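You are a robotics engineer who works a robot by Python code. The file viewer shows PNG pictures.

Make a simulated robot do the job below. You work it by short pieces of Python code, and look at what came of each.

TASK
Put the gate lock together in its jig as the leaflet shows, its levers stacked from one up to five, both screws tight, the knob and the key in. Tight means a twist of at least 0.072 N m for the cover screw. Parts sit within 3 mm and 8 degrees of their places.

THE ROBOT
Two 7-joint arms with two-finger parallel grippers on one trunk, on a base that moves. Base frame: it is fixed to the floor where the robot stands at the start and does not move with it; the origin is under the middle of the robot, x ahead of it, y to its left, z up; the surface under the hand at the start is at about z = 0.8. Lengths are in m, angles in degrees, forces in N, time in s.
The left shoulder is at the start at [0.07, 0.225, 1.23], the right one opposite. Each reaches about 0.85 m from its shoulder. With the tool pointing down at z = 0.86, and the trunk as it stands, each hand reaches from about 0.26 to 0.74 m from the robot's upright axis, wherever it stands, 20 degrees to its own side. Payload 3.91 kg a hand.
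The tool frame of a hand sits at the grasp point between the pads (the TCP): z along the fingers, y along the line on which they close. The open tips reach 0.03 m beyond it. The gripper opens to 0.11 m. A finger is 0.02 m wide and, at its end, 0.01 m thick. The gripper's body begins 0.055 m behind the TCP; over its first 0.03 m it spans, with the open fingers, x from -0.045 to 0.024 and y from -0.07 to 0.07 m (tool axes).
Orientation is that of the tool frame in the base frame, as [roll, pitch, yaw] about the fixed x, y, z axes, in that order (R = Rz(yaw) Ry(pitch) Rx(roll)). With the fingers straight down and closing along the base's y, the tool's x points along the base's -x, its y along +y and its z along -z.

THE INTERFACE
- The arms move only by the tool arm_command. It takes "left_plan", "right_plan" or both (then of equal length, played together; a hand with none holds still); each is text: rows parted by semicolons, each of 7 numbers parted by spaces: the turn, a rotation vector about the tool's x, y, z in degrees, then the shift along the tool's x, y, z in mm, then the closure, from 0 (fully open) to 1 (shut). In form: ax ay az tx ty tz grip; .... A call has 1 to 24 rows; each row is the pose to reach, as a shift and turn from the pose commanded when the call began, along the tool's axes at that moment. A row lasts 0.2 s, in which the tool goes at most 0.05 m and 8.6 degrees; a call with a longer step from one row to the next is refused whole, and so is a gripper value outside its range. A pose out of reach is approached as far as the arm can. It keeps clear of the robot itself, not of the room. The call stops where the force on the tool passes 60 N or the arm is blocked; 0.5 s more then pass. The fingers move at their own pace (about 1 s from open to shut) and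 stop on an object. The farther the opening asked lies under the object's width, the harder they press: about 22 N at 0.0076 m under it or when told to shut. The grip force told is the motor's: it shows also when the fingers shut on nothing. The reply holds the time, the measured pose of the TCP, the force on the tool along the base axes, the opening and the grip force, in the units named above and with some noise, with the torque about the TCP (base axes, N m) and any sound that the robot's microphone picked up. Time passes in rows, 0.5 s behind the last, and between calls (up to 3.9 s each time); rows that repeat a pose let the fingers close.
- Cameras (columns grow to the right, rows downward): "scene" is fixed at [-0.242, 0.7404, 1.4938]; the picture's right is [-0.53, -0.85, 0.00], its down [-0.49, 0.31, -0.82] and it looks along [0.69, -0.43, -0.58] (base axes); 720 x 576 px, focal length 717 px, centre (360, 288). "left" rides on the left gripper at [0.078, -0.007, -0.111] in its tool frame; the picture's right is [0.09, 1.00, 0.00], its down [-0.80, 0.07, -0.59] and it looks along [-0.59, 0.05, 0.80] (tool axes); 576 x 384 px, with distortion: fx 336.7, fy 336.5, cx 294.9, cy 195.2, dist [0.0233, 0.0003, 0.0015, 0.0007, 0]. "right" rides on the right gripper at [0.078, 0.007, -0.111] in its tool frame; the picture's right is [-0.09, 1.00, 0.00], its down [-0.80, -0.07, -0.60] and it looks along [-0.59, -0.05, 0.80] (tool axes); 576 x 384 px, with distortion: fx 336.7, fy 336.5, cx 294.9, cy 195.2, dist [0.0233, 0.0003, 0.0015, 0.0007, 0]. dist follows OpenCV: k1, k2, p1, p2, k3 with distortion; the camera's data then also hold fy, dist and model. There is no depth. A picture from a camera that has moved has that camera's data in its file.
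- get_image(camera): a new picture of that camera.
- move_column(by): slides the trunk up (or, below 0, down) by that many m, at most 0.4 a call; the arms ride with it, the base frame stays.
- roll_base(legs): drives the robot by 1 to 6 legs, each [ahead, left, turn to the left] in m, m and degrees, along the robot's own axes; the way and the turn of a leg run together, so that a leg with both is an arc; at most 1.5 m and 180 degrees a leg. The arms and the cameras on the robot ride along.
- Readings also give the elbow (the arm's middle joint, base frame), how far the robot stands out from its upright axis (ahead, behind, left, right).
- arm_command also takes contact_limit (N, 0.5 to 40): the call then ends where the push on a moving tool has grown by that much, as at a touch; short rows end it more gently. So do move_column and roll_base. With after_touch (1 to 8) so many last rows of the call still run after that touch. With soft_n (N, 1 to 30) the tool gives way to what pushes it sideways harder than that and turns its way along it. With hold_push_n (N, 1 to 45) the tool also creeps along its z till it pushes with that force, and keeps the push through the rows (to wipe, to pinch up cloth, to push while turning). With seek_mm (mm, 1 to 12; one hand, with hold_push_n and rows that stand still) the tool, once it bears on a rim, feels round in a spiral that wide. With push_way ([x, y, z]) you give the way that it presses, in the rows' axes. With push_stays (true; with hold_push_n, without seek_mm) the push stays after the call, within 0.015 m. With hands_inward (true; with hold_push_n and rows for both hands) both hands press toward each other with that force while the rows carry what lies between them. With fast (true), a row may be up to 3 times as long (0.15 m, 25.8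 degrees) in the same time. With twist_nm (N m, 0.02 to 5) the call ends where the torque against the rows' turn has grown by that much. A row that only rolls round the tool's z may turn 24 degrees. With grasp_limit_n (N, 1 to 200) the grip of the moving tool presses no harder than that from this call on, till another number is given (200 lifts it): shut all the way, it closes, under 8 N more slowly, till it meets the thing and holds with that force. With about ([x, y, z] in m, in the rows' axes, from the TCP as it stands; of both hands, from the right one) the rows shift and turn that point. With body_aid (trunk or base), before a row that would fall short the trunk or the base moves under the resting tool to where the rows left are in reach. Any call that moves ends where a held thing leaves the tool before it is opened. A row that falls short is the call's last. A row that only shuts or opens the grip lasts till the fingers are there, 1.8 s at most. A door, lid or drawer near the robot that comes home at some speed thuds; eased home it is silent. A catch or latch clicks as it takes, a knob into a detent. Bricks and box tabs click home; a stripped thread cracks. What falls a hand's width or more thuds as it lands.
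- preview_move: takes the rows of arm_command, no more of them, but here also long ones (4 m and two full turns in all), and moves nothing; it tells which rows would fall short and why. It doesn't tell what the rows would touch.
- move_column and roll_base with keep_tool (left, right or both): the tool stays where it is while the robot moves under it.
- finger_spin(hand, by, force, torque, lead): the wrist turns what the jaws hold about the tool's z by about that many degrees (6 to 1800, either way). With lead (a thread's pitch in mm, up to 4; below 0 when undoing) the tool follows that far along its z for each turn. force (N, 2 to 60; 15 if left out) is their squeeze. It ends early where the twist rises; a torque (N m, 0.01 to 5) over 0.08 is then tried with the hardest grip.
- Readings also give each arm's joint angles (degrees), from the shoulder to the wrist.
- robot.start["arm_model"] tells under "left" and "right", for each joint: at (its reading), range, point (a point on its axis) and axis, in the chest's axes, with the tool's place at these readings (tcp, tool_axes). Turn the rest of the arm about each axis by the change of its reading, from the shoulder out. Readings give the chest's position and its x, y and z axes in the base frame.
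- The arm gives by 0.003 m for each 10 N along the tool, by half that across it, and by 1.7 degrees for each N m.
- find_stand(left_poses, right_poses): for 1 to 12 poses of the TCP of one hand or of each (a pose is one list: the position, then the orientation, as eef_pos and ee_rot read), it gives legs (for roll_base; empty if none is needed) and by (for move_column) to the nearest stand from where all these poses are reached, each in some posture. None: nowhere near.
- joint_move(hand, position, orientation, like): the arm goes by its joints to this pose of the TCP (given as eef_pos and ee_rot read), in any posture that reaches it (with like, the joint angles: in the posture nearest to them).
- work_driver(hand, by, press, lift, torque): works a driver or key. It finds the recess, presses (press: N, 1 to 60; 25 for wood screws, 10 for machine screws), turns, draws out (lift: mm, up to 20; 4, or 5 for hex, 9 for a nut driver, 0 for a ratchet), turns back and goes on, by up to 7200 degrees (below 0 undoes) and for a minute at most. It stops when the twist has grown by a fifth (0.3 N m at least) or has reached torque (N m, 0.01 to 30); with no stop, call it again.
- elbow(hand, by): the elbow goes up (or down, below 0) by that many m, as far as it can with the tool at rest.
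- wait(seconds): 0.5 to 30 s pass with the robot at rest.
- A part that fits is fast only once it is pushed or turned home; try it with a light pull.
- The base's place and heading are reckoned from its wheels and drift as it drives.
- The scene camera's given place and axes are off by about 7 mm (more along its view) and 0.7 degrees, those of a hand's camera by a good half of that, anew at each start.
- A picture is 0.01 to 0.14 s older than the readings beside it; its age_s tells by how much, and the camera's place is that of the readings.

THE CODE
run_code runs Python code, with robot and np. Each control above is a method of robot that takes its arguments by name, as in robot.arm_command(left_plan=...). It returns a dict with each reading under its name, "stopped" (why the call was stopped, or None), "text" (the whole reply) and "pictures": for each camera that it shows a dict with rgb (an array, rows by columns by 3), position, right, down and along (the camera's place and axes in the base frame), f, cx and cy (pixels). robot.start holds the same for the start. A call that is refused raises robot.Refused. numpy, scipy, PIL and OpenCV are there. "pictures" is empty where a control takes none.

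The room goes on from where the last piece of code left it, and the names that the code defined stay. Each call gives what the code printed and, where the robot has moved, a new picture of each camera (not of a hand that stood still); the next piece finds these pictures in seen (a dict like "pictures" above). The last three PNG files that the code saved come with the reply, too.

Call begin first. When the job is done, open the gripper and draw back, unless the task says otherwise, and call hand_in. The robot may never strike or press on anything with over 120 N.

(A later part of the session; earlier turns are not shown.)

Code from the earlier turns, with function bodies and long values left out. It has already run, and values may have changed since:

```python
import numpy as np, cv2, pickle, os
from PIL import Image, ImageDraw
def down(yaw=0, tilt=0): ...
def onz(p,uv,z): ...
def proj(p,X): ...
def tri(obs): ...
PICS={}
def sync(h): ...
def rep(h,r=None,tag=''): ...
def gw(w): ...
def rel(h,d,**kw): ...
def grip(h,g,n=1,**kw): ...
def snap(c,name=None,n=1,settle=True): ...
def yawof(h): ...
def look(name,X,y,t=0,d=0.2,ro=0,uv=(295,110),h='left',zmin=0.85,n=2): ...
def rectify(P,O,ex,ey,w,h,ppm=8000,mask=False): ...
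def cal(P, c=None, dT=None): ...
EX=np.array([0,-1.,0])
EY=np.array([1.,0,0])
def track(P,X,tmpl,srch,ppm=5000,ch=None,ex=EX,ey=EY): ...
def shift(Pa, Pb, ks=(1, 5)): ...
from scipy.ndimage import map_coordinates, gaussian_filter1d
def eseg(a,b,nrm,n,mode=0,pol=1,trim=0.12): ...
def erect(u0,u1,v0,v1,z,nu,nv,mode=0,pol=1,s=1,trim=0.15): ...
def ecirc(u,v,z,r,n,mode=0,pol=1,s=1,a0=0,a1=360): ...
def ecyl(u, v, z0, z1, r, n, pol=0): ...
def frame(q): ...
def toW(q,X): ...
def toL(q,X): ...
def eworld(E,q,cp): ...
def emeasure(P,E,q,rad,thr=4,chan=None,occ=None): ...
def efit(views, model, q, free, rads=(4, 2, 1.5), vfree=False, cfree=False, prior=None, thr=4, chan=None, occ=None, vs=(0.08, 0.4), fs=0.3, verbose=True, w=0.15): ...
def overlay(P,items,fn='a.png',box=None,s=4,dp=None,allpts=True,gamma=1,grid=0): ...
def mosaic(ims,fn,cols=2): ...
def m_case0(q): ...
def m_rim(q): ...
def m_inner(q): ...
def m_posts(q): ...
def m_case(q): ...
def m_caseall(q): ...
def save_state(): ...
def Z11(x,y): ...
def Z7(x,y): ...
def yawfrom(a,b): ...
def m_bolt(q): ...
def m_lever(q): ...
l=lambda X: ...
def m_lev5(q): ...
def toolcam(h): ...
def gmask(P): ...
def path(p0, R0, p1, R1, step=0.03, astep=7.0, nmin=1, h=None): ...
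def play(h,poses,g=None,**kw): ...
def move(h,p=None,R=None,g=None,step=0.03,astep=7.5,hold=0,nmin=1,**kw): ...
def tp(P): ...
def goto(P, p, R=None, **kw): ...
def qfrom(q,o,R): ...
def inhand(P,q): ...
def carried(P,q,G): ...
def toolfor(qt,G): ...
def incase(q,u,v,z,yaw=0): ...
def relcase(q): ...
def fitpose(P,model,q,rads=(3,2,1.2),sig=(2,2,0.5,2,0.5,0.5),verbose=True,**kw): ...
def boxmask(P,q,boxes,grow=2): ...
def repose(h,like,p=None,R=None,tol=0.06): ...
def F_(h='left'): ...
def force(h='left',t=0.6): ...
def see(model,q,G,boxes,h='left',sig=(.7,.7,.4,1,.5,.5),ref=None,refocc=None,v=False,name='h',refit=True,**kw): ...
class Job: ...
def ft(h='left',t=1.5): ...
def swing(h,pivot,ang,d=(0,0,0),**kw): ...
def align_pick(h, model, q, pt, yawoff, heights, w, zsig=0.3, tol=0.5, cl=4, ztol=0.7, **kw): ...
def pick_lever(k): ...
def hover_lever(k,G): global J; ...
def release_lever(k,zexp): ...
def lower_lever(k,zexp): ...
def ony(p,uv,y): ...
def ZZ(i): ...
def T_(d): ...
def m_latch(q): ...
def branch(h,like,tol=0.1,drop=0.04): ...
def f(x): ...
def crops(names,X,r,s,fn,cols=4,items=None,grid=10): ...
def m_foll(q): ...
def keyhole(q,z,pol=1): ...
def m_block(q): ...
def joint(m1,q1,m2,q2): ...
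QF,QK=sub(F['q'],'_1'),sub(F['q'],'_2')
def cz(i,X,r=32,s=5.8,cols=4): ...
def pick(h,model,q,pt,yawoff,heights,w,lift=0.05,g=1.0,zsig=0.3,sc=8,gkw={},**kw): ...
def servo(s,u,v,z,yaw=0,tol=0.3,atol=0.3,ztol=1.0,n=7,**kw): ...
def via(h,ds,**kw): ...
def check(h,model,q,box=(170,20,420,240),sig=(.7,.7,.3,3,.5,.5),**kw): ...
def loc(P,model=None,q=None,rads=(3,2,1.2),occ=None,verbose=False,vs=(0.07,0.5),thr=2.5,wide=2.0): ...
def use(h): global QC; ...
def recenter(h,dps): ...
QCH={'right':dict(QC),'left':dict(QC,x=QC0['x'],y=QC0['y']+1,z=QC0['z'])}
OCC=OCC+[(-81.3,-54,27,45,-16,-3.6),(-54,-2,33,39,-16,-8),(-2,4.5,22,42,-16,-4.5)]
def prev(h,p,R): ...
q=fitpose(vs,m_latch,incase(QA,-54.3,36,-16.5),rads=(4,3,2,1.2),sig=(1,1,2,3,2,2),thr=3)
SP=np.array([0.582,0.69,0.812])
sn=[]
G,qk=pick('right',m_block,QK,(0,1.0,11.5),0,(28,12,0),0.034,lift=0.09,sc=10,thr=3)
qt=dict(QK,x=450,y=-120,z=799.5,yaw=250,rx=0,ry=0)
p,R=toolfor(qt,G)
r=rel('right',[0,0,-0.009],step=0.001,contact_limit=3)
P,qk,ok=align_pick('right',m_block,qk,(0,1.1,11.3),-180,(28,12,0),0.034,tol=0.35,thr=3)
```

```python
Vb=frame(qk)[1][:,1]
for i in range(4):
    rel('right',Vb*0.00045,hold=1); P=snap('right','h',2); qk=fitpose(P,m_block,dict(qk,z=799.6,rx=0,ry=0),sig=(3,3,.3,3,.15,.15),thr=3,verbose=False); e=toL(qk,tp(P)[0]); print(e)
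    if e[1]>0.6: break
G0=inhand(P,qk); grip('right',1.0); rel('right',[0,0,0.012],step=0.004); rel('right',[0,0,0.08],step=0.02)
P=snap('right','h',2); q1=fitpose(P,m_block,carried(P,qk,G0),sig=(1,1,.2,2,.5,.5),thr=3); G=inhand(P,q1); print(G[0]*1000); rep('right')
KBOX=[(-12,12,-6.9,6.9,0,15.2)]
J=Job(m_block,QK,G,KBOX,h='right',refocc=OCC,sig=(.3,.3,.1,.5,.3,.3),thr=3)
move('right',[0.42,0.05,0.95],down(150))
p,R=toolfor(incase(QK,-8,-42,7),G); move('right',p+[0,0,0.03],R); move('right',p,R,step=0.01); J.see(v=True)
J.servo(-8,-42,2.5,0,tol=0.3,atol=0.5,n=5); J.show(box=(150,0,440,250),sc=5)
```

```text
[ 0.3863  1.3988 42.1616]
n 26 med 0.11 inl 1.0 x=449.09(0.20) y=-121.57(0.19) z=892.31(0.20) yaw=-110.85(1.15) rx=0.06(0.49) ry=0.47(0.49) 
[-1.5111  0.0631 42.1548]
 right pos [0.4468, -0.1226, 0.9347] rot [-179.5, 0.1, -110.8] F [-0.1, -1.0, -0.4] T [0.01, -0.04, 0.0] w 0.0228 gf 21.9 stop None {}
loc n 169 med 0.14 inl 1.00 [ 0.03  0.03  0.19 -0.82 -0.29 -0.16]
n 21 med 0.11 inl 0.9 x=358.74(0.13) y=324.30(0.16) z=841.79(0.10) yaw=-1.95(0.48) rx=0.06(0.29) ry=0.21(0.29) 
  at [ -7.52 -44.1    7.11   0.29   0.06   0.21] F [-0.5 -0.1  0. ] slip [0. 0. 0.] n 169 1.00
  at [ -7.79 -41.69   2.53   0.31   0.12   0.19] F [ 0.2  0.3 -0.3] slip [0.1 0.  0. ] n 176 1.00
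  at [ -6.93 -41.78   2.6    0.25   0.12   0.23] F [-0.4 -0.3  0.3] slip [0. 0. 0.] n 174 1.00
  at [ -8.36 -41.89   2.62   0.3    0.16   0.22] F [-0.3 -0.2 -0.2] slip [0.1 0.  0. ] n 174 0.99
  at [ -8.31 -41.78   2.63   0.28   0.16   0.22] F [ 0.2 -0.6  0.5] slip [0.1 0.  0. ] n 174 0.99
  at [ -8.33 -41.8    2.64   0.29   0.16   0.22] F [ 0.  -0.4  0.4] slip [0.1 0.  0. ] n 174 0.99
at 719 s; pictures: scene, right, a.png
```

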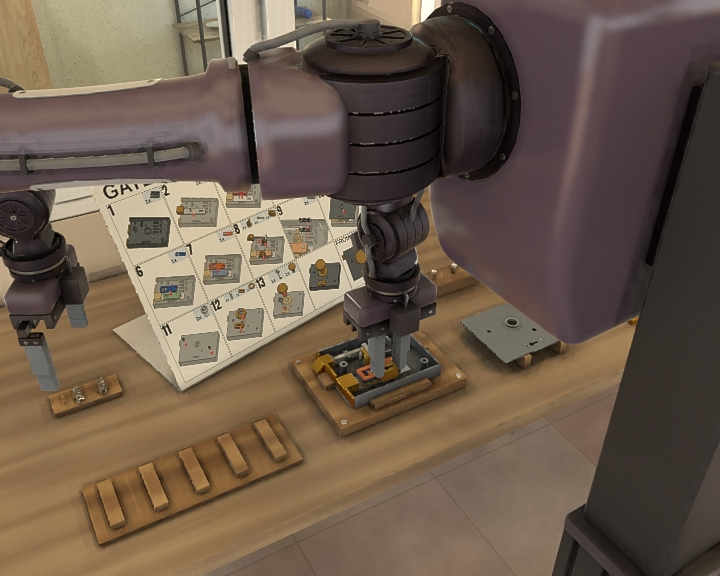

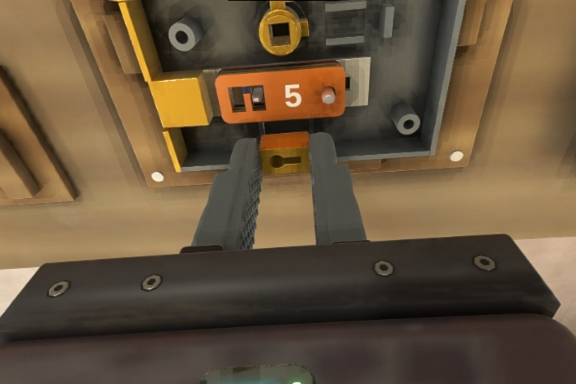

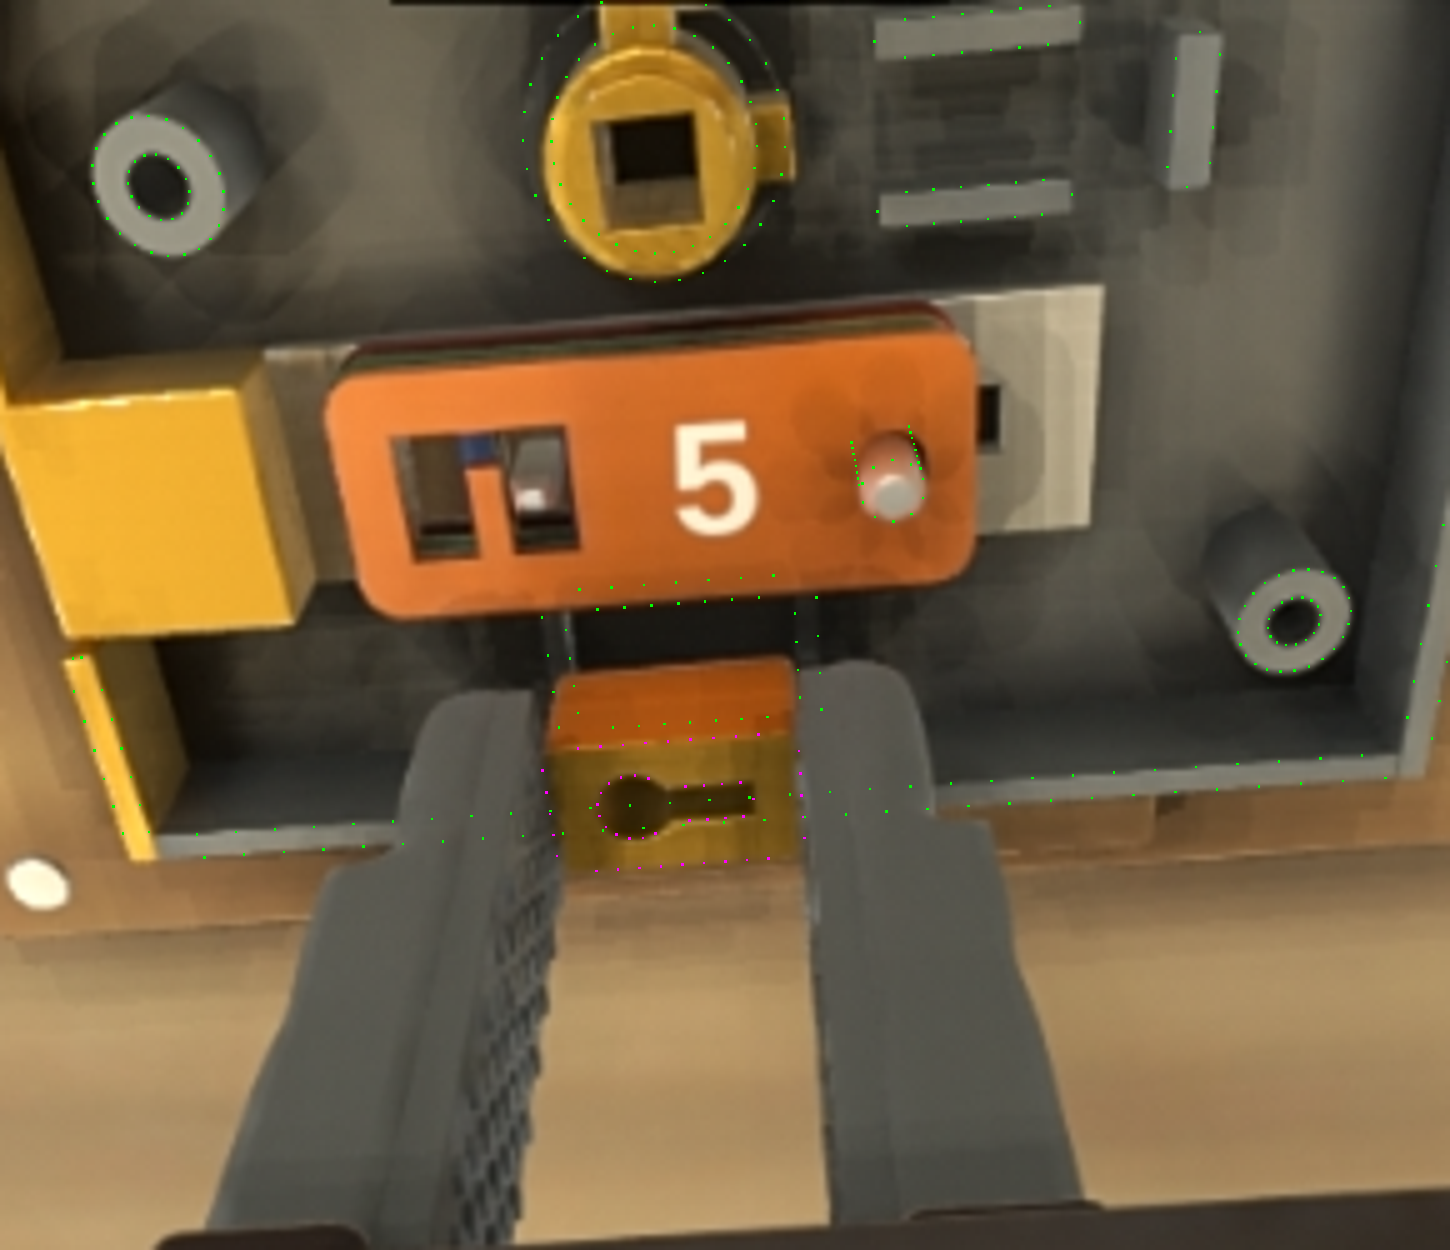

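```python
r=J.go(-8,-42,-10.3,rot=False,step=0.0015,contact_limit=3,hold=1); J.see()
J.servo(-8,-42,-10.5,0,tol=0.3,atol=0.6,n=4,contact_limit=3)
r=J.go(-8,-42,-16.3,rot=False,step=0.0008,contact_limit=3,hold=1); J.see(); print(ft('right',2)); J.show(box=(150,0,440,250),sc=5)
```

```text
at [ -7.94 -42.17 -10.4    0.27   0.08   0.18] F [ 0.5  0.2 -0.6] slip [0. 0. 0.] n 164 0.99
  at [ -8.53 -42.54 -15.75   0.26   0.04   0.21] F [ 0.  -0.1 -0.1] slip [ 0.  0. -0.] n 177 0.99
(array([ 0. , -0.1, -0.6]), array([-0.01,  0.01, -0.02]))
at 726 s; pictures: scene, right, a.png
```

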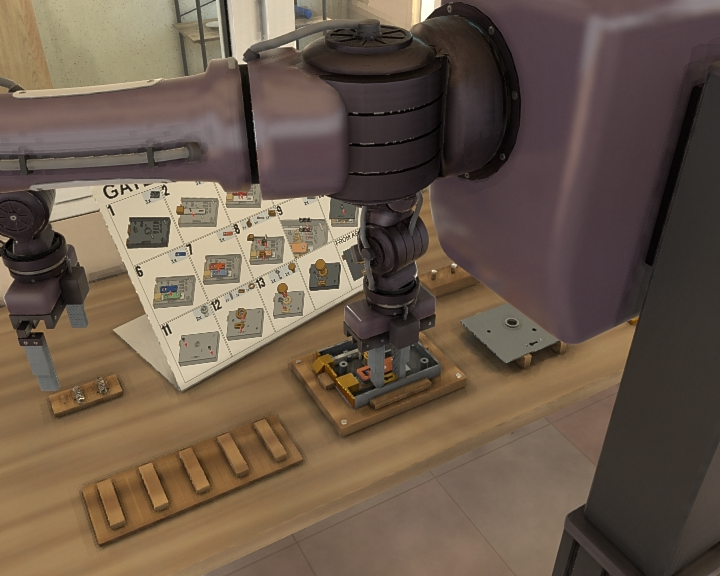

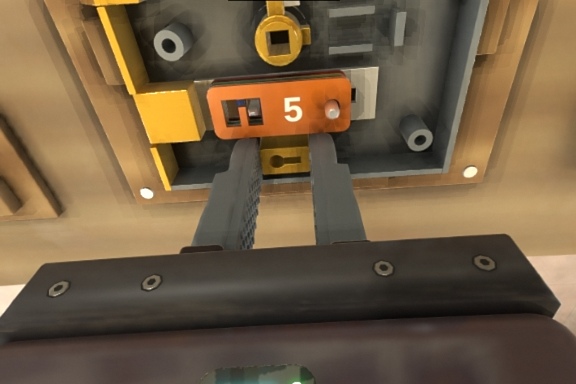

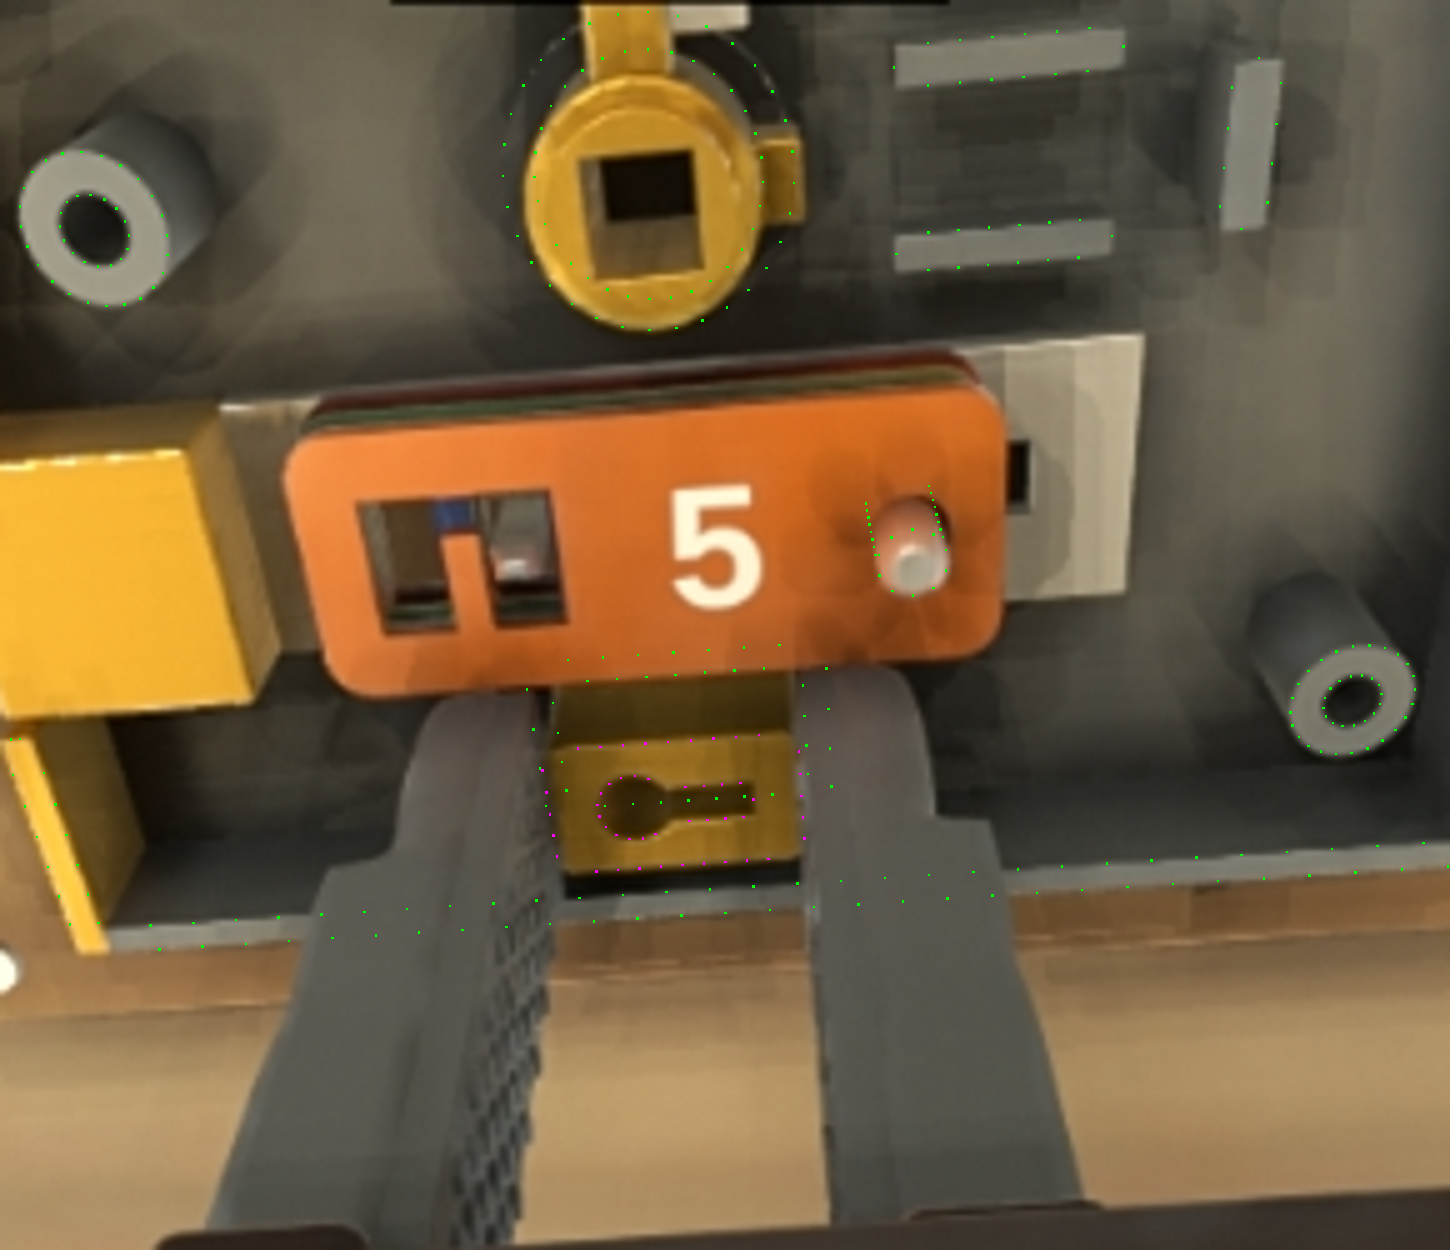

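```python
grip('right',gw(0.029)); rel('right',[0,0,0.008],step=0.003); rel('right',[0,0,0.025],step=0.008)
OCC=OCC+[(-20,4,-49,-35,-16,-1.3)]
qk_in=check('right',m_block,incase(QK,-8.2,-42.2,-16.5),box=(150,0,440,220),thr=3)
rel('right',[0,0,0.05]); move('right',[0.44,0.02,0.97],down(150))
# springs: rectified views on the plane of their axes
for z in (0.811,):
    ims=[Image.fromarray(rectify(cal(PICS[n]),[0.578,0.674,z],[0,-1,0],[1,0,0],0.06,0.05,8000)) for n in sn if n not in ('s4','s7')]
mosaic(ims,'b.png',3)
```

```text
loc n 171 med 0.10 inl 1.00 [ 0.06  0.06  0.11 -1.28  0.42 -0.  ]
n 40 med 0.14 inl 0.95 x=360.76(0.21) y=324.82(0.16) z=818.21(0.29) yaw=-1.69(1.07) rx=-0.04(0.48) ry=0.03(0.49) 
[ -8.11 -42.1  -16.47   0.55  -0.04   0.03]
at 734 s; pictures: scene, right, a.png, b.png
```

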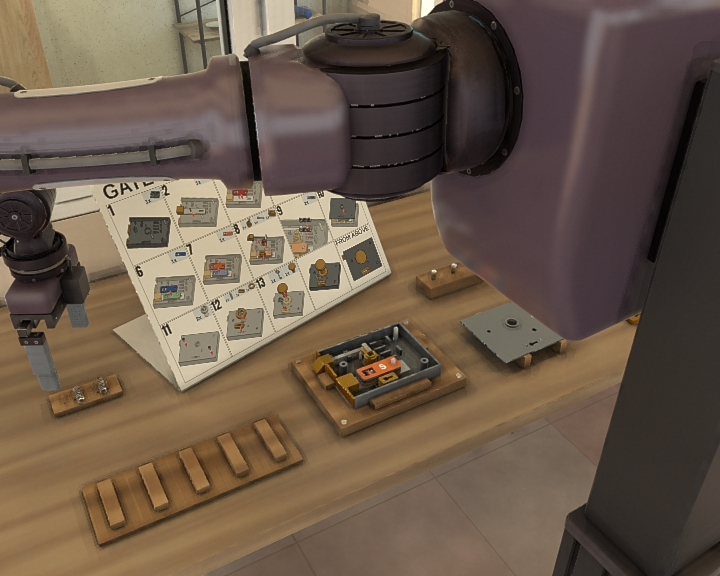

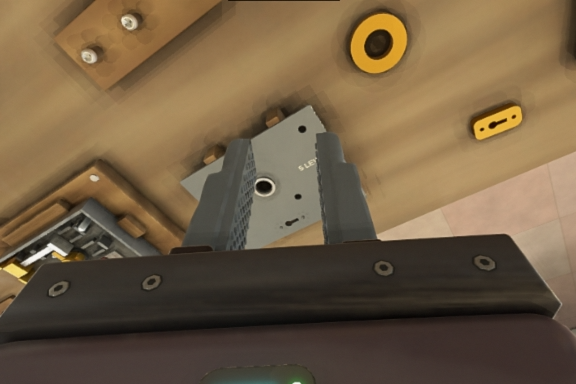

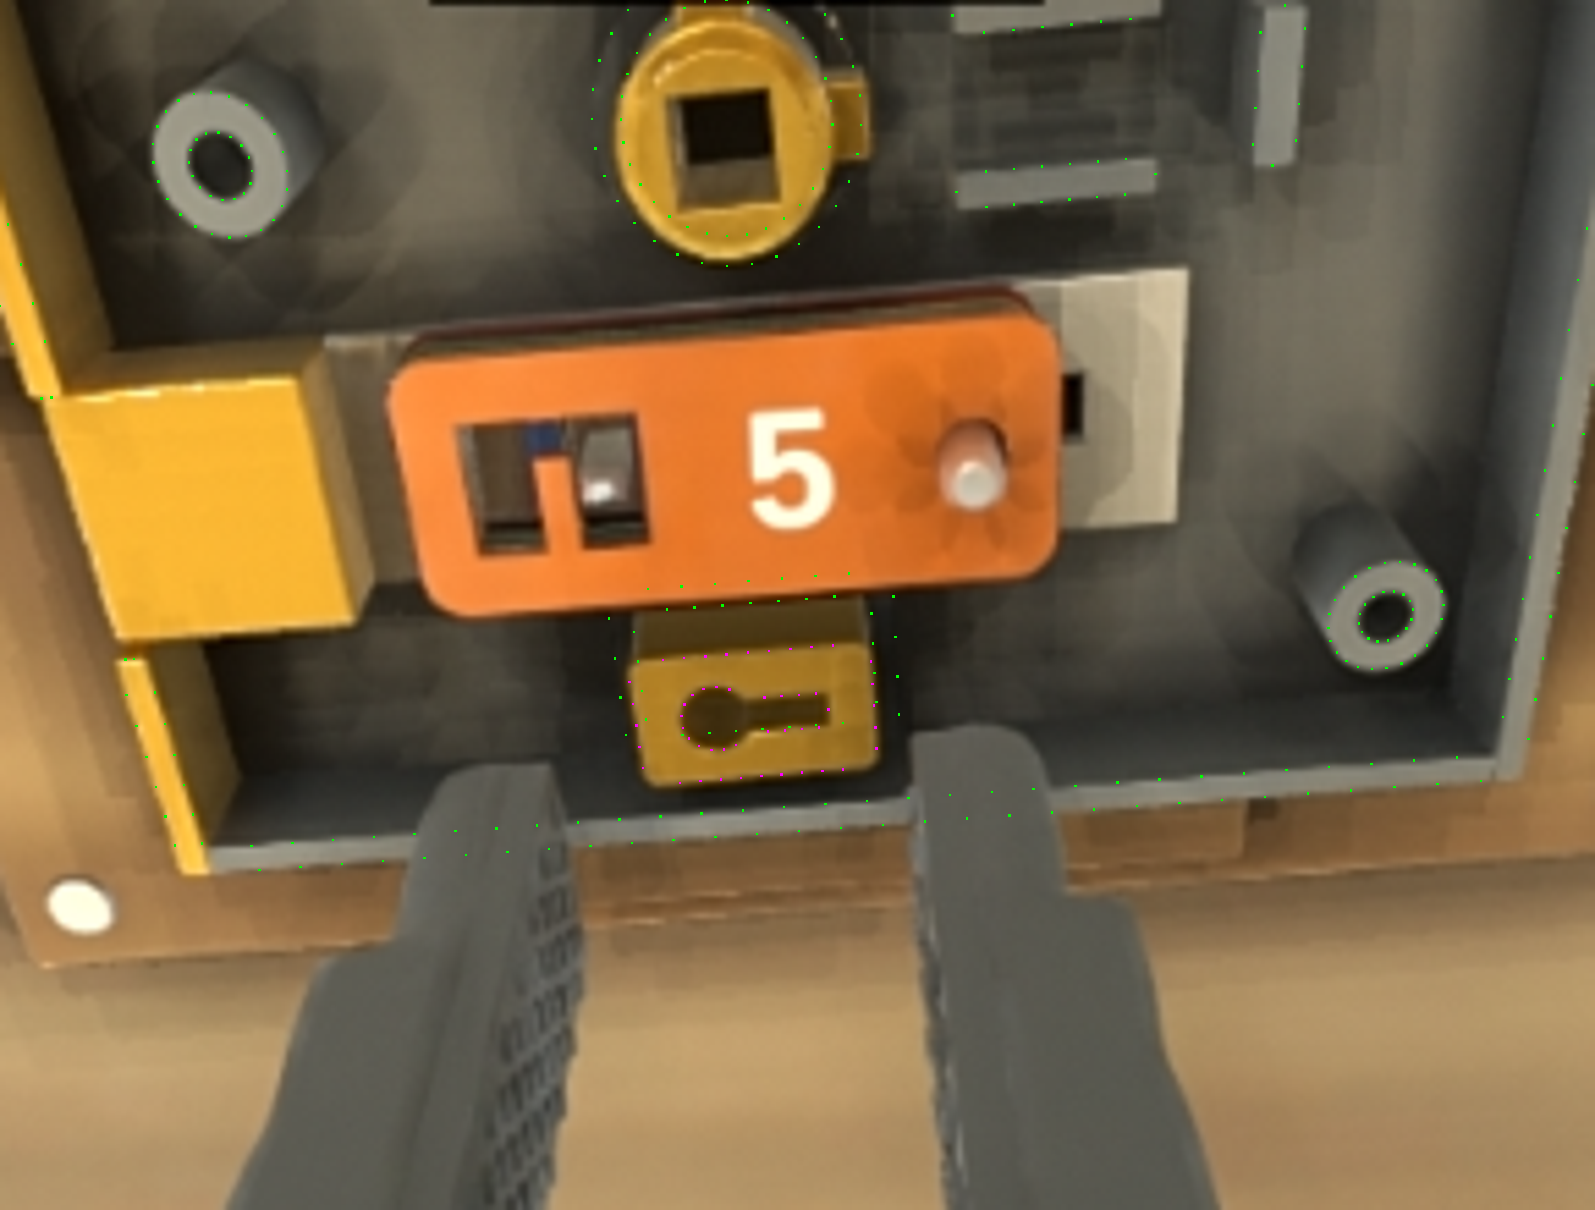

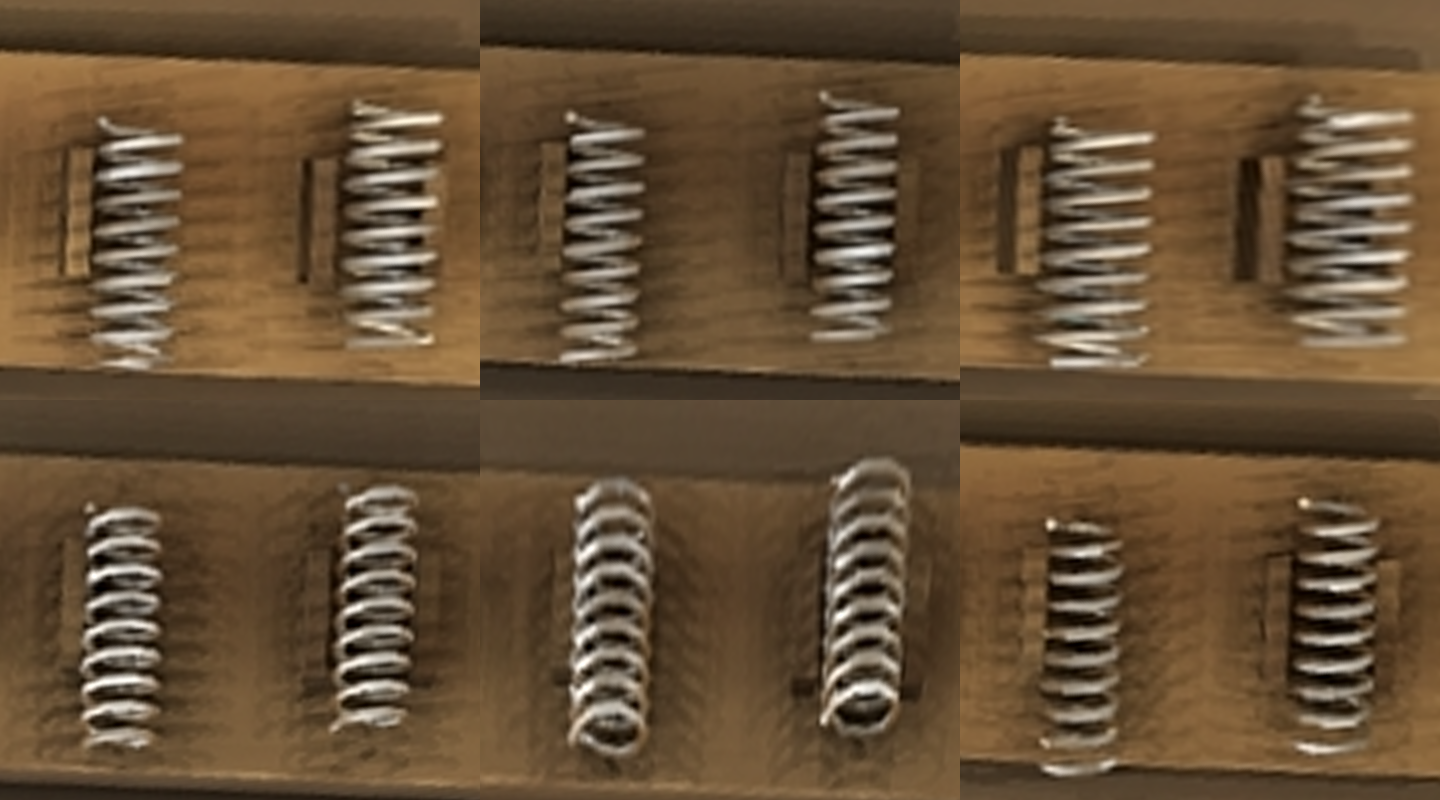

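```python
use('left')
def cs(i,r=85,s=2.2,cols=4):
    P=PICS[sn[i]]; u,v=proj(cal(P),SP); b=(int(u-r),int(max(0,v-r))); W=int(2*r*s)
    return lambda x,y:zp(b,s)(x-W*(i%cols),y-W*(i//cols))
def T_(d): return tri([(cal(PICS[sn[i]]),cs(i)(*uv)) for i,uv in d.items()])
c1=T_({0:(276,42),1:(642,53),2:(1029,60),3:(1467,142),4:(313,628),6:(897,403),7:(1178,480)})
c2=T_({0:(90,16),1:(479,30),2:(835,33),4:(352,475),6:(773,514),7:(1168,640)})
c3=T_({0:(72,358),2:(829,300),3:(1187,335)})
r1=T_({0:(208,117),2:(958,126),3:(1382,150),4:(263,584),7:(1238,543)})
print(c1,c2,c3,r1,sep='\n')
qs=dict(x=0,y=0,z=c1[0][2]*1000,yaw=yawfrom(c2[0],c3[0])); o=(c1[0]+c3[0])/2*1000; qs.update(x=o[0],y=o[1])
for c in (c1,c2,c3,r1): print(toL(qs,c[0]).round(1))
def m_board(q):
    return np.vstack([erect(-q['a'],q['a'],-q['b'],q['b'],0,20,10,0,0),erect(q['r1']-q['rw'],q['r1']+q['rw'],-q['rl'],q['rl'],q['rz'],1,6,1,0),erect(q['r2']-q['rw'],q['r2']+q['rw'],-q['rl'],q['rl'],q['rz'],0,6,1,0)[:6],erect(q['r3']-q['rw'],q['r3']+q['rw'],-q['rl'],q['rl'],q['rz'],0,6,1,0)[:6]])
l=toL(qs,r1[0]); qs.update(a=toL(qs,c3[0])[0],b=-toL(qs,c3[0])[1],r1=l[0],r2=l[0]+13.5,r3=l[0]+44,rw=1.25,rl=8,rz=l[2])
sv=[PICS[n] for n in sn]
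F=efit(sv,m_board,qs,list(qs),(3,2,1.5),True,thr=2.5); QS=F['q']
for P,dp in zip(sv,F['dps']): P['dp']=dp
crops(sn,SP,85,2.2,'a.png',items=[(m_board,QS)])
```

```text
(array([0.5977, 0.7236, 0.8077]), [array([ 0.5, -0.6]), array([-0.6,  0.3]), array([-0.2,  0.9]), array([0. , 0.9]), array([-0. , -1.1]), array([ 0.4, -1. ]), array([-0.6,  0.2])])
(array([0.5583, 0.7248, 0.8075]), [array([ 1. , -0.1]), array([-0.3,  0.9]), array([0.6, 2.2]), array([-0.1, -1.9]), array([-1.5, -1.7]), array([-0.2, -0.3])])
(array([0.5644, 0.6701, 0.8485]), [array([10.6, -7. ]), array([ 9.2, 25.7]), array([ -5.7, -31.4])])
(array([0.585 , 0.7082, 0.8116]), [array([ 0.9, -1.6]), array([-0. ,  1.4]), array([-0.1,  0.5]), array([-0.3, -1.2]), array([-0.4, -0.1])])
[-24.8  19.5   0. ]
[-30.3 -19.5  -0.1]
[ 24.8 -19.5  40.9]
[-10.8   5.2   4. ]
n 381 med 0.59 inl 0.45 x=580.77(0.20) y=696.82(0.21) z=806.32(0.52) yaw=6.94(0.28) a=26.64(0.13) b=19.54(0.10) r1=-11.12(0.13) r2=2.24(0.17) r3=32.22(0.20) rw=1.31(0.07) rl=8.13(0.19) rz=5.72(0.38)
at 734 s; pictures: a.png
```

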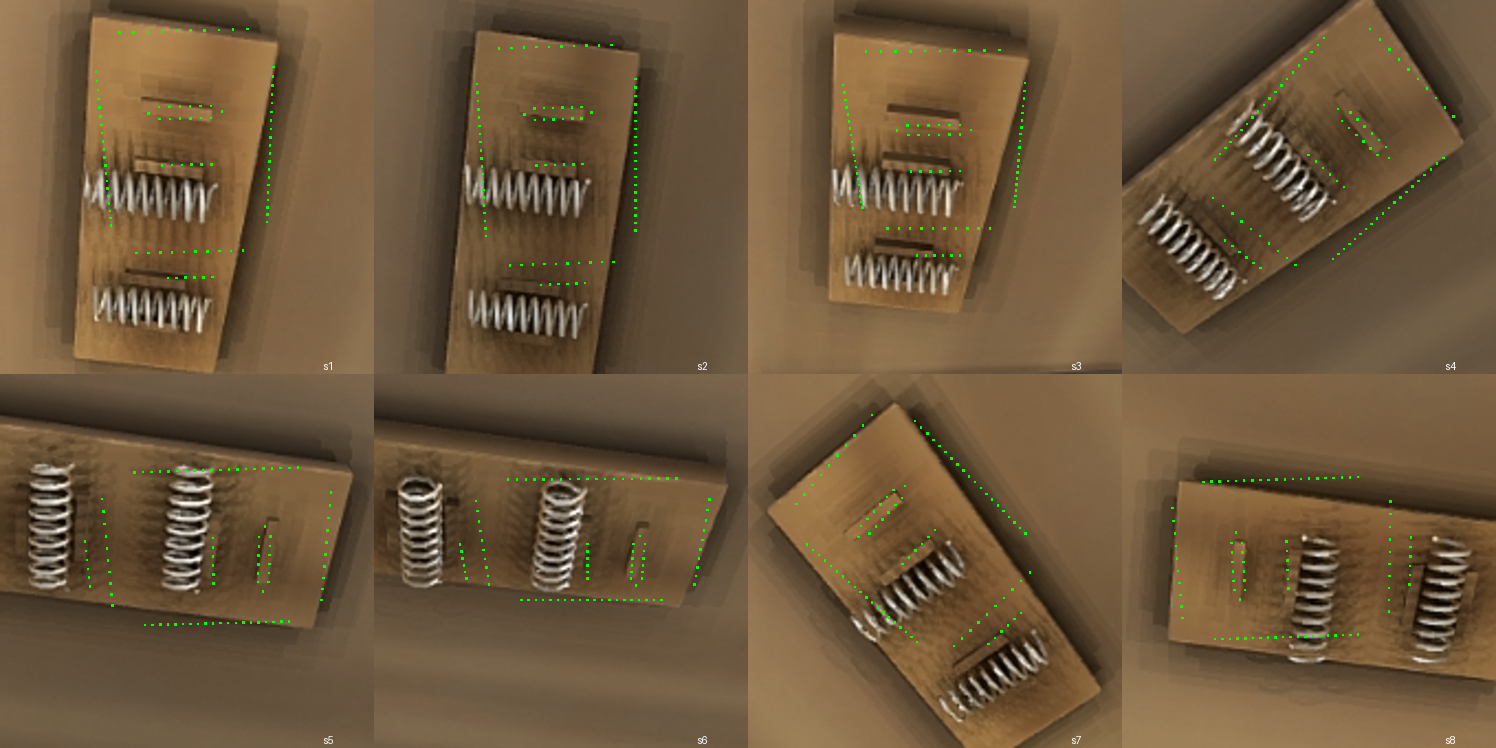

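```python
for P in sv: P.pop('dp',None)
c3=(onz(cal(sv[0]),cs(0)(72,358),0.8076),0)
qs=dict(x=0,y=0,z=807.6,yaw=yawfrom(c2[0],c3[0])); o=(c1[0]+c3[0])/2*1000; qs.update(x=o[0],y=o[1])
l=toL(qs,r1[0]); qs.update(a=toL(qs,c3[0])[0],b=-toL(qs,c3[0])[1],r1=l[0],r2=l[0]+13.5,r3=l[0]+44,rw=1.25,rl=8,rz=l[2])
F=efit(sv,m_board,qs,list(qs),(3,2,1.5),True,thr=2.5); QS=F['q']
for P,dp in zip(sv,F['dps']): P['dp']=dp
lib16=r'''
from scipy.optimize import minimize
from scipy.ndimage import gaussian_filter
def helix(q,n=14):
    # axis along u through the origin (axis height), ends at +-L
    t=np.linspace(-1,1,int(q.get('N',9)*n)+1); u=t*q['L']; a=np.radians(q['ph'])+q['hand']*t*np.pi*q.get('N',9)
    return np.c_[u,q['r']*np.cos(a),q['r']*np.sin(a)]
def m_helix(q):
    X=helix(q); return np.c_[X,np.tile([1,0,0,0,0,1,1,0],(len(X),1))]
def hscore(views,q,ims):
    X=toW(q,helix(q)); o,R=frame(q); Nn=(helix(q)*[0,1,1])@R.T/q['r']; s=0; n=0
    for Q,im,m in ims:
        V=Q['position']-X; V/=np.linalg.norm(V,axis=1)[:,None]; w=np.clip((V*Nn).sum(1)+0.5,0.15,1); uv=proj(Q,X)
        w=w*map_coordinates(m,[uv[:,1],uv[:,0]],order=0)
        s+=(w*map_coordinates(im,[uv[:,1],uv[:,0]],order=3,prefilter=False)).sum(); n+=w.sum()
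    return s/max(n,1)
def hprep(views,sg):
    out=[]
    for P in views:
        g=P['rgb'][...,2].astype(float); g=gaussian_filter(g,sg)-gaussian_filter(g,sg+2.5)*0.7 if sg else g-gaussian_filter(g,2.5)*0.7
        out.append((cal(P),g,(gmask(P)>0).astype(float)))
    return out
def hfit(views,q,free,sig=None,sgs=(1.0,0),verbose=True):
    q=dict(q); q0=dict(q); sc=np.array([{'ph':15,'yaw':1,'rx':1,'ry':1}.get(k,0.4) for k in free]); sig=sig or {}
    for sg in sgs:
        ims=hprep(views,sg); x0=np.array([q[k] for k in free])
        def f(x):
            qq=dict(q,**dict(zip(free,x0+x*sc))); return -hscore(views,qq,ims)+sum(0.5*((qq[k]-q0[k])/s)**2 for k,s in sig.items())
        s=minimize(f,np.zeros(len(free)),method='Powell',options=dict(xtol=0.02,ftol=1e-4)); q.update(zip(free,(x0+s.x*sc).tolist()))
    if verbose: print('score %.1f'%-s.fun,{k:round(q[k],2) for k in free})
    return q,-s.fun
'''
open('lib16.py','w').write(lib16); exec(lib16)
QSP={}
for k,(px,py) in {'A':(124,240),'B':(376,220)}.items():
    X=np.array([0.578,0.674,0.811])+EX*(px-240)/8000+EY*(200-py)/8000; best=None; ims=hprep(sv,0.7)
    for hand in (1,-1):
        for ph in range(0,360,30):
            for dz in (0,1.5):
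              for dy in (-1,0,1):
                q=dict(x=X[0]*1000,y=X[1]*1000+dy,z=811.5+dz,yaw=87,L=15.4,r=4.4,ph=ph,hand=hand); s=hscore(sv,q,ims)
                if best is None or s>best[0]: best=(s,q)
    QSP[k],_=hfit(sv,best[1],['x','y','z','yaw','L','r','ph']); print(QSP[k]['hand'],toL(QS,frame(QSP[k])[0]))
crops(sn,np.array([0.575,0.672,0.812]),62,3,'a.png',items=[(m_board,QS),(m_helix,QSP['A']),(m_helix,QSP['B'])])
```

```text
n 542 med 0.11 inl 0.94 x=576.21(0.19) y=679.36(0.22) z=807.76(0.47) yaw=-2.33(0.08) a=44.89(0.13) b=19.99(0.07) r1=-28.81(0.10) r2=-15.28(0.10) r3=15.22(0.12) rw=1.39(0.05) rl=7.80(0.16) rz=3.02(0.23) 
score 72.2 {'x': 572.55, 'y': 688.78, 'z': 814.88, 'yaw': 85.8, 'L': 14.99, 'r': 2.97, 'ph': 156.52}
1 [-9.259  -4.0367  7.1208]
score 72.8 {'x': 575.07, 'y': 657.88, 'z': 815.18, 'yaw': 83.94, 'L': 15.07, 'r': 2.62, 'ph': 151.41}
1 [21.5117 -0.2676  7.4214]
at 734 s; pictures: a.png
```

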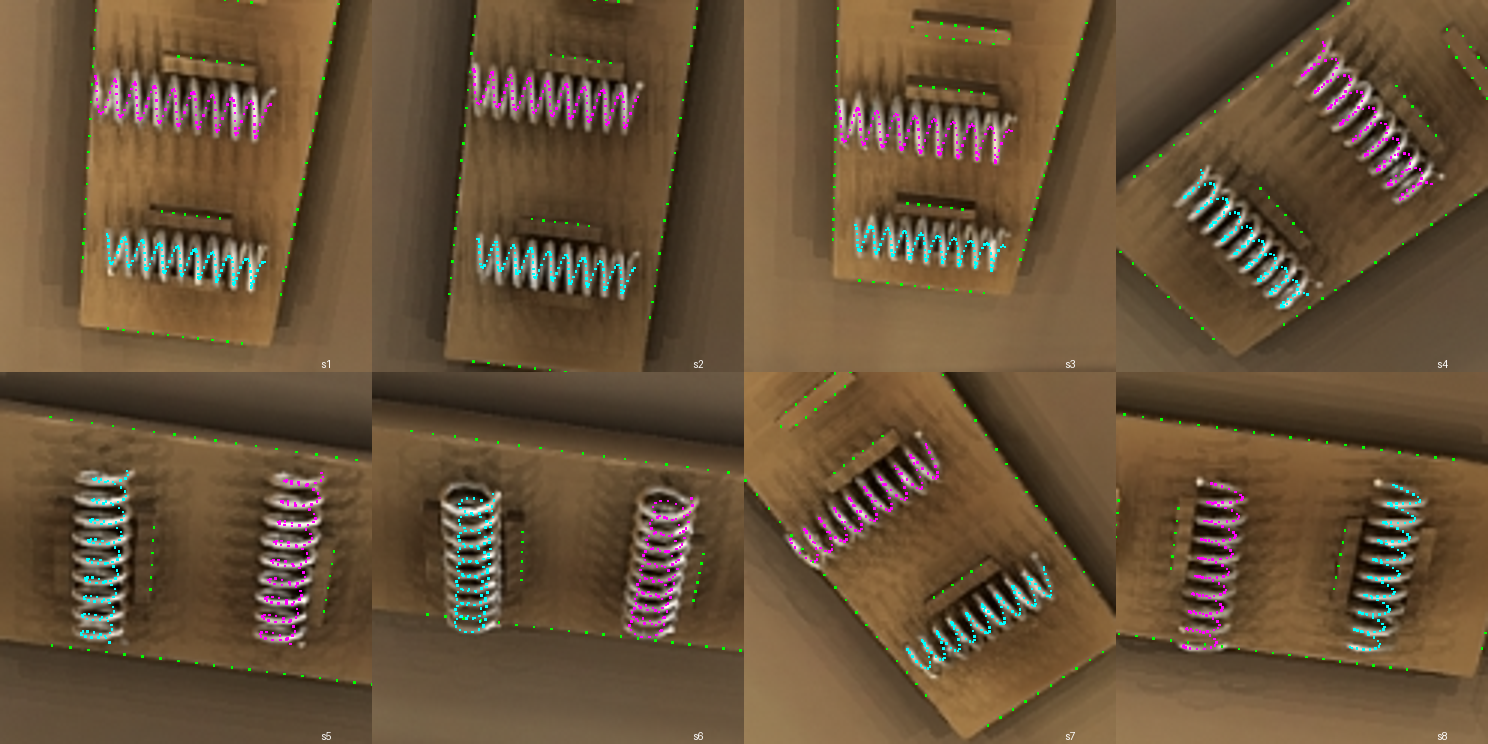

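```python
for k in 'AB':
    q=dict(QSP[k],r=4.4,z=812.8,ph=175); q,_=hfit(sv,q,['x','y','yaw','L','ph','z']); print(toL(QS,frame(q)[0]))
    QSP[k],_=hfit(sv,dict(q,z=812.8),['x','y','yaw','L','ph']); print(toL(QS,frame(QSP[k])[0]))
crops(sn,np.array([0.575,0.672,0.812]),62,3,'a.png',items=[(m_helix,QSP['A']),(m_helix,QSP['B'])])
```

```text
score 66.3 {'x': 572.59, 'y': 688.55, 'yaw': 88.16, 'L': 14.91, 'ph': 164.81, 'z': 813.31}
[-9.0305 -3.9865  5.5541]
score 63.2 {'x': 572.66, 'y': 688.52, 'yaw': 88.11, 'L': 14.94, 'ph': 166.62}
[-9.0025 -3.9216  5.0403]
score 65.6 {'x': 575.25, 'y': 657.4, 'yaw': 87.69, 'L': 14.91, 'ph': 174.83, 'z': 813.32}
[21.9785 -0.0656  5.5572]
score 62.7 {'x': 575.35, 'y': 657.31, 'yaw': 87.66, 'L': 14.92, 'ph': 180.22}
[22.0673  0.0357  5.0403]
at 734 s; pictures: a.png
```

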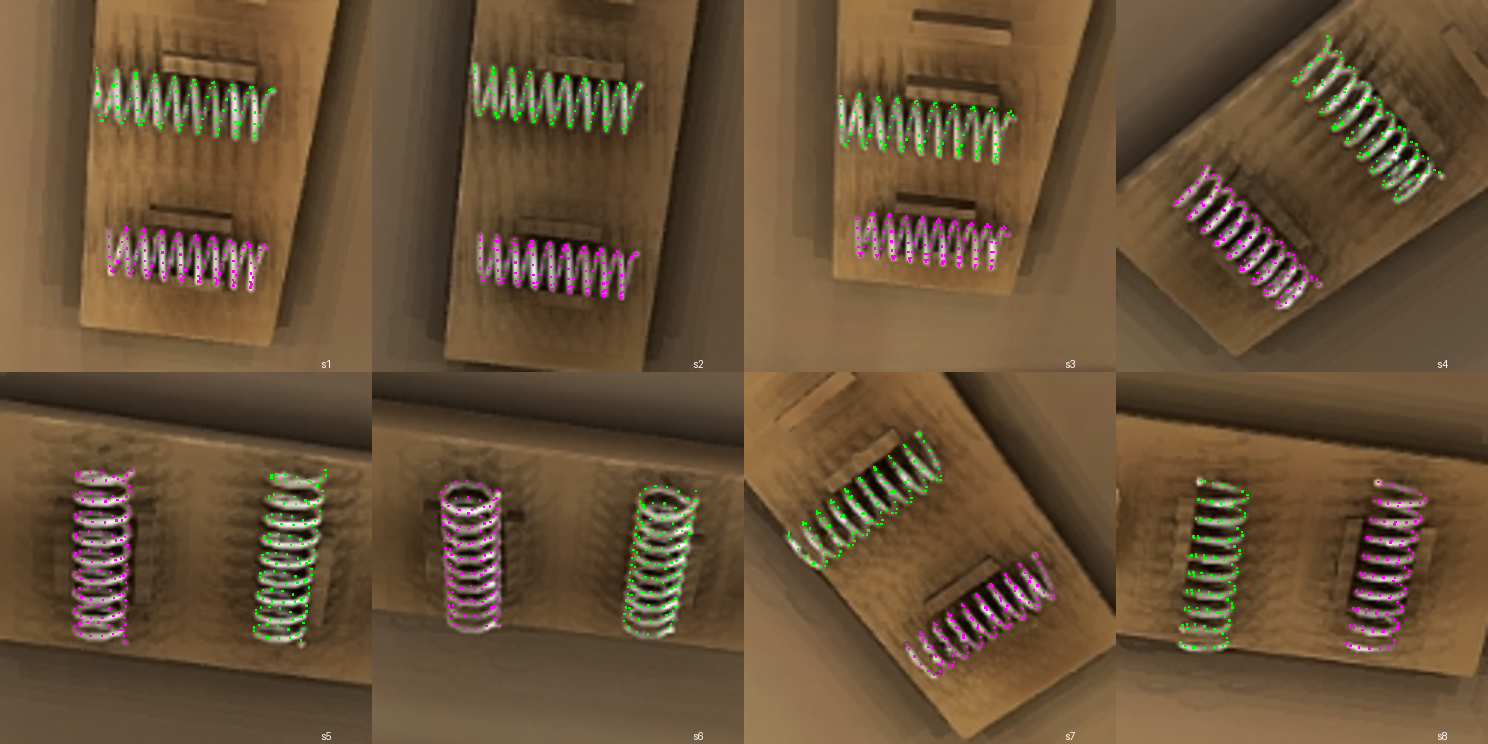

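```python
def pick_spring(k):
    c=toL(QS,frame(QSP[k])[0]); pt=(c[0],c[1],3.5)
    move('left',toW(QS,[c[0],c[1],85]),down(-45),g=gw(0.018))
    P,qs,ok=align_pick('left',m_board,QS,pt,QSP[k]['yaw']-90-QS['yaw'],(26,12,0),0.017,tol=0.6,cl=2.5,thr=2.5)
    if not ok:
        rel('left',[0,0,0.0005],hold=1); P=snap('left','h',2); qs=fitpose(P,m_board,dict(qs,z=QS['z'],rx=0,ry=0),sig=(3,3,.3,3,.15,.15),thr=2.5)
    e=toL(qs,tp(P)[0])-[c[0],c[1],30]; print('tips over board',e)
    o=toW(qs,c)*1000; q=dict(QSP[k],x=o[0],y=o[1],z=o[2],yaw=QSP[k]['yaw']+qs['yaw']-QS['yaw'],rx=0,ry=0)
    q,_=hfit([P],q,['x','y','ph'],sig={'x':.3,'y':.3},sgs=(0,)); G0=inhand(P,q); print('before',G0[0]*1000)
    A=overlay(P,[(m_board,qs),(m_helix,q)],None,(240,110,360,210),6)
    if e[2]>4.3 or abs(e[0])>1.2: A.save('b.png'); return None,q
    grip('left',1.0); rep('left')
    rel('left',[0,0,0.012],step=0.004); rel('left',[0,0,0.05],step=0.02); rep('left')
    P=snap('left','h',2); q=carried(P,q,(G0[0]*[1,0,1],G0[1]))
    q,_=hfit([P],q,['x','y','ph'],sig={'x':.5,'y':.3},sgs=(0.7,0)); G=inhand(P,q); print('held',G[0]*1000)
    mosaic([A,overlay(P,[(m_helix,q)],None,(240,110,360,210),6)],'b.png')
    return G,q
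G,qsp=pick_spring('B')
```

```text
tips [ 0.47  1.02 27.31] yaw -0.33 obj 576.4 679.0 807.7 -2.1 [-0.6  0.6  1.1]
  tips [-0.88 -1.   10.95] yaw -0.17 obj 576.2 679.2 807.6 -2.2 [0.1 1.2 0.6]
  tips [0.68 0.2  0.72] yaw 0.28 obj 575.6 679.8 807.7 -2.2 [ 0.  -0.1  0.6]
  tips [ 0.16 -0.01 -0.12] yaw -0.18 obj 576.8 678.6 807.7 -2.3 [ 0.4 -0.1  1.3]
tips over board [ 0.1603 -0.0061  3.382 ]
score 45.1 {'x': 576.24, 'y': 656.43, 'ph': 177.61}
before [-0.2236  0.0446 28.3422]
 left pos [0.5758, 0.6555, 0.841] rot [180.0, 0.0, 177.5] F [0.0, 0.0, -0.4] T [-0.03, 0.01, -0.01] w 0.0085 gf 22.2 stop None {}
 left pos [0.5758, 0.6572, 0.9036] rot [179.9, 0.0, 177.6] F [0.8, 0.0, 0.0] T [-0.01, 0.04, -0.01] w 0.0085 gf 22.4 stop None {}
score 28.8 {'x': 575.46, 'y': 657.58, 'ph': 192.2}
held [-0.3782 -0.0316 28.3422]
at 746 s; pictures: scene, left, b.png
```

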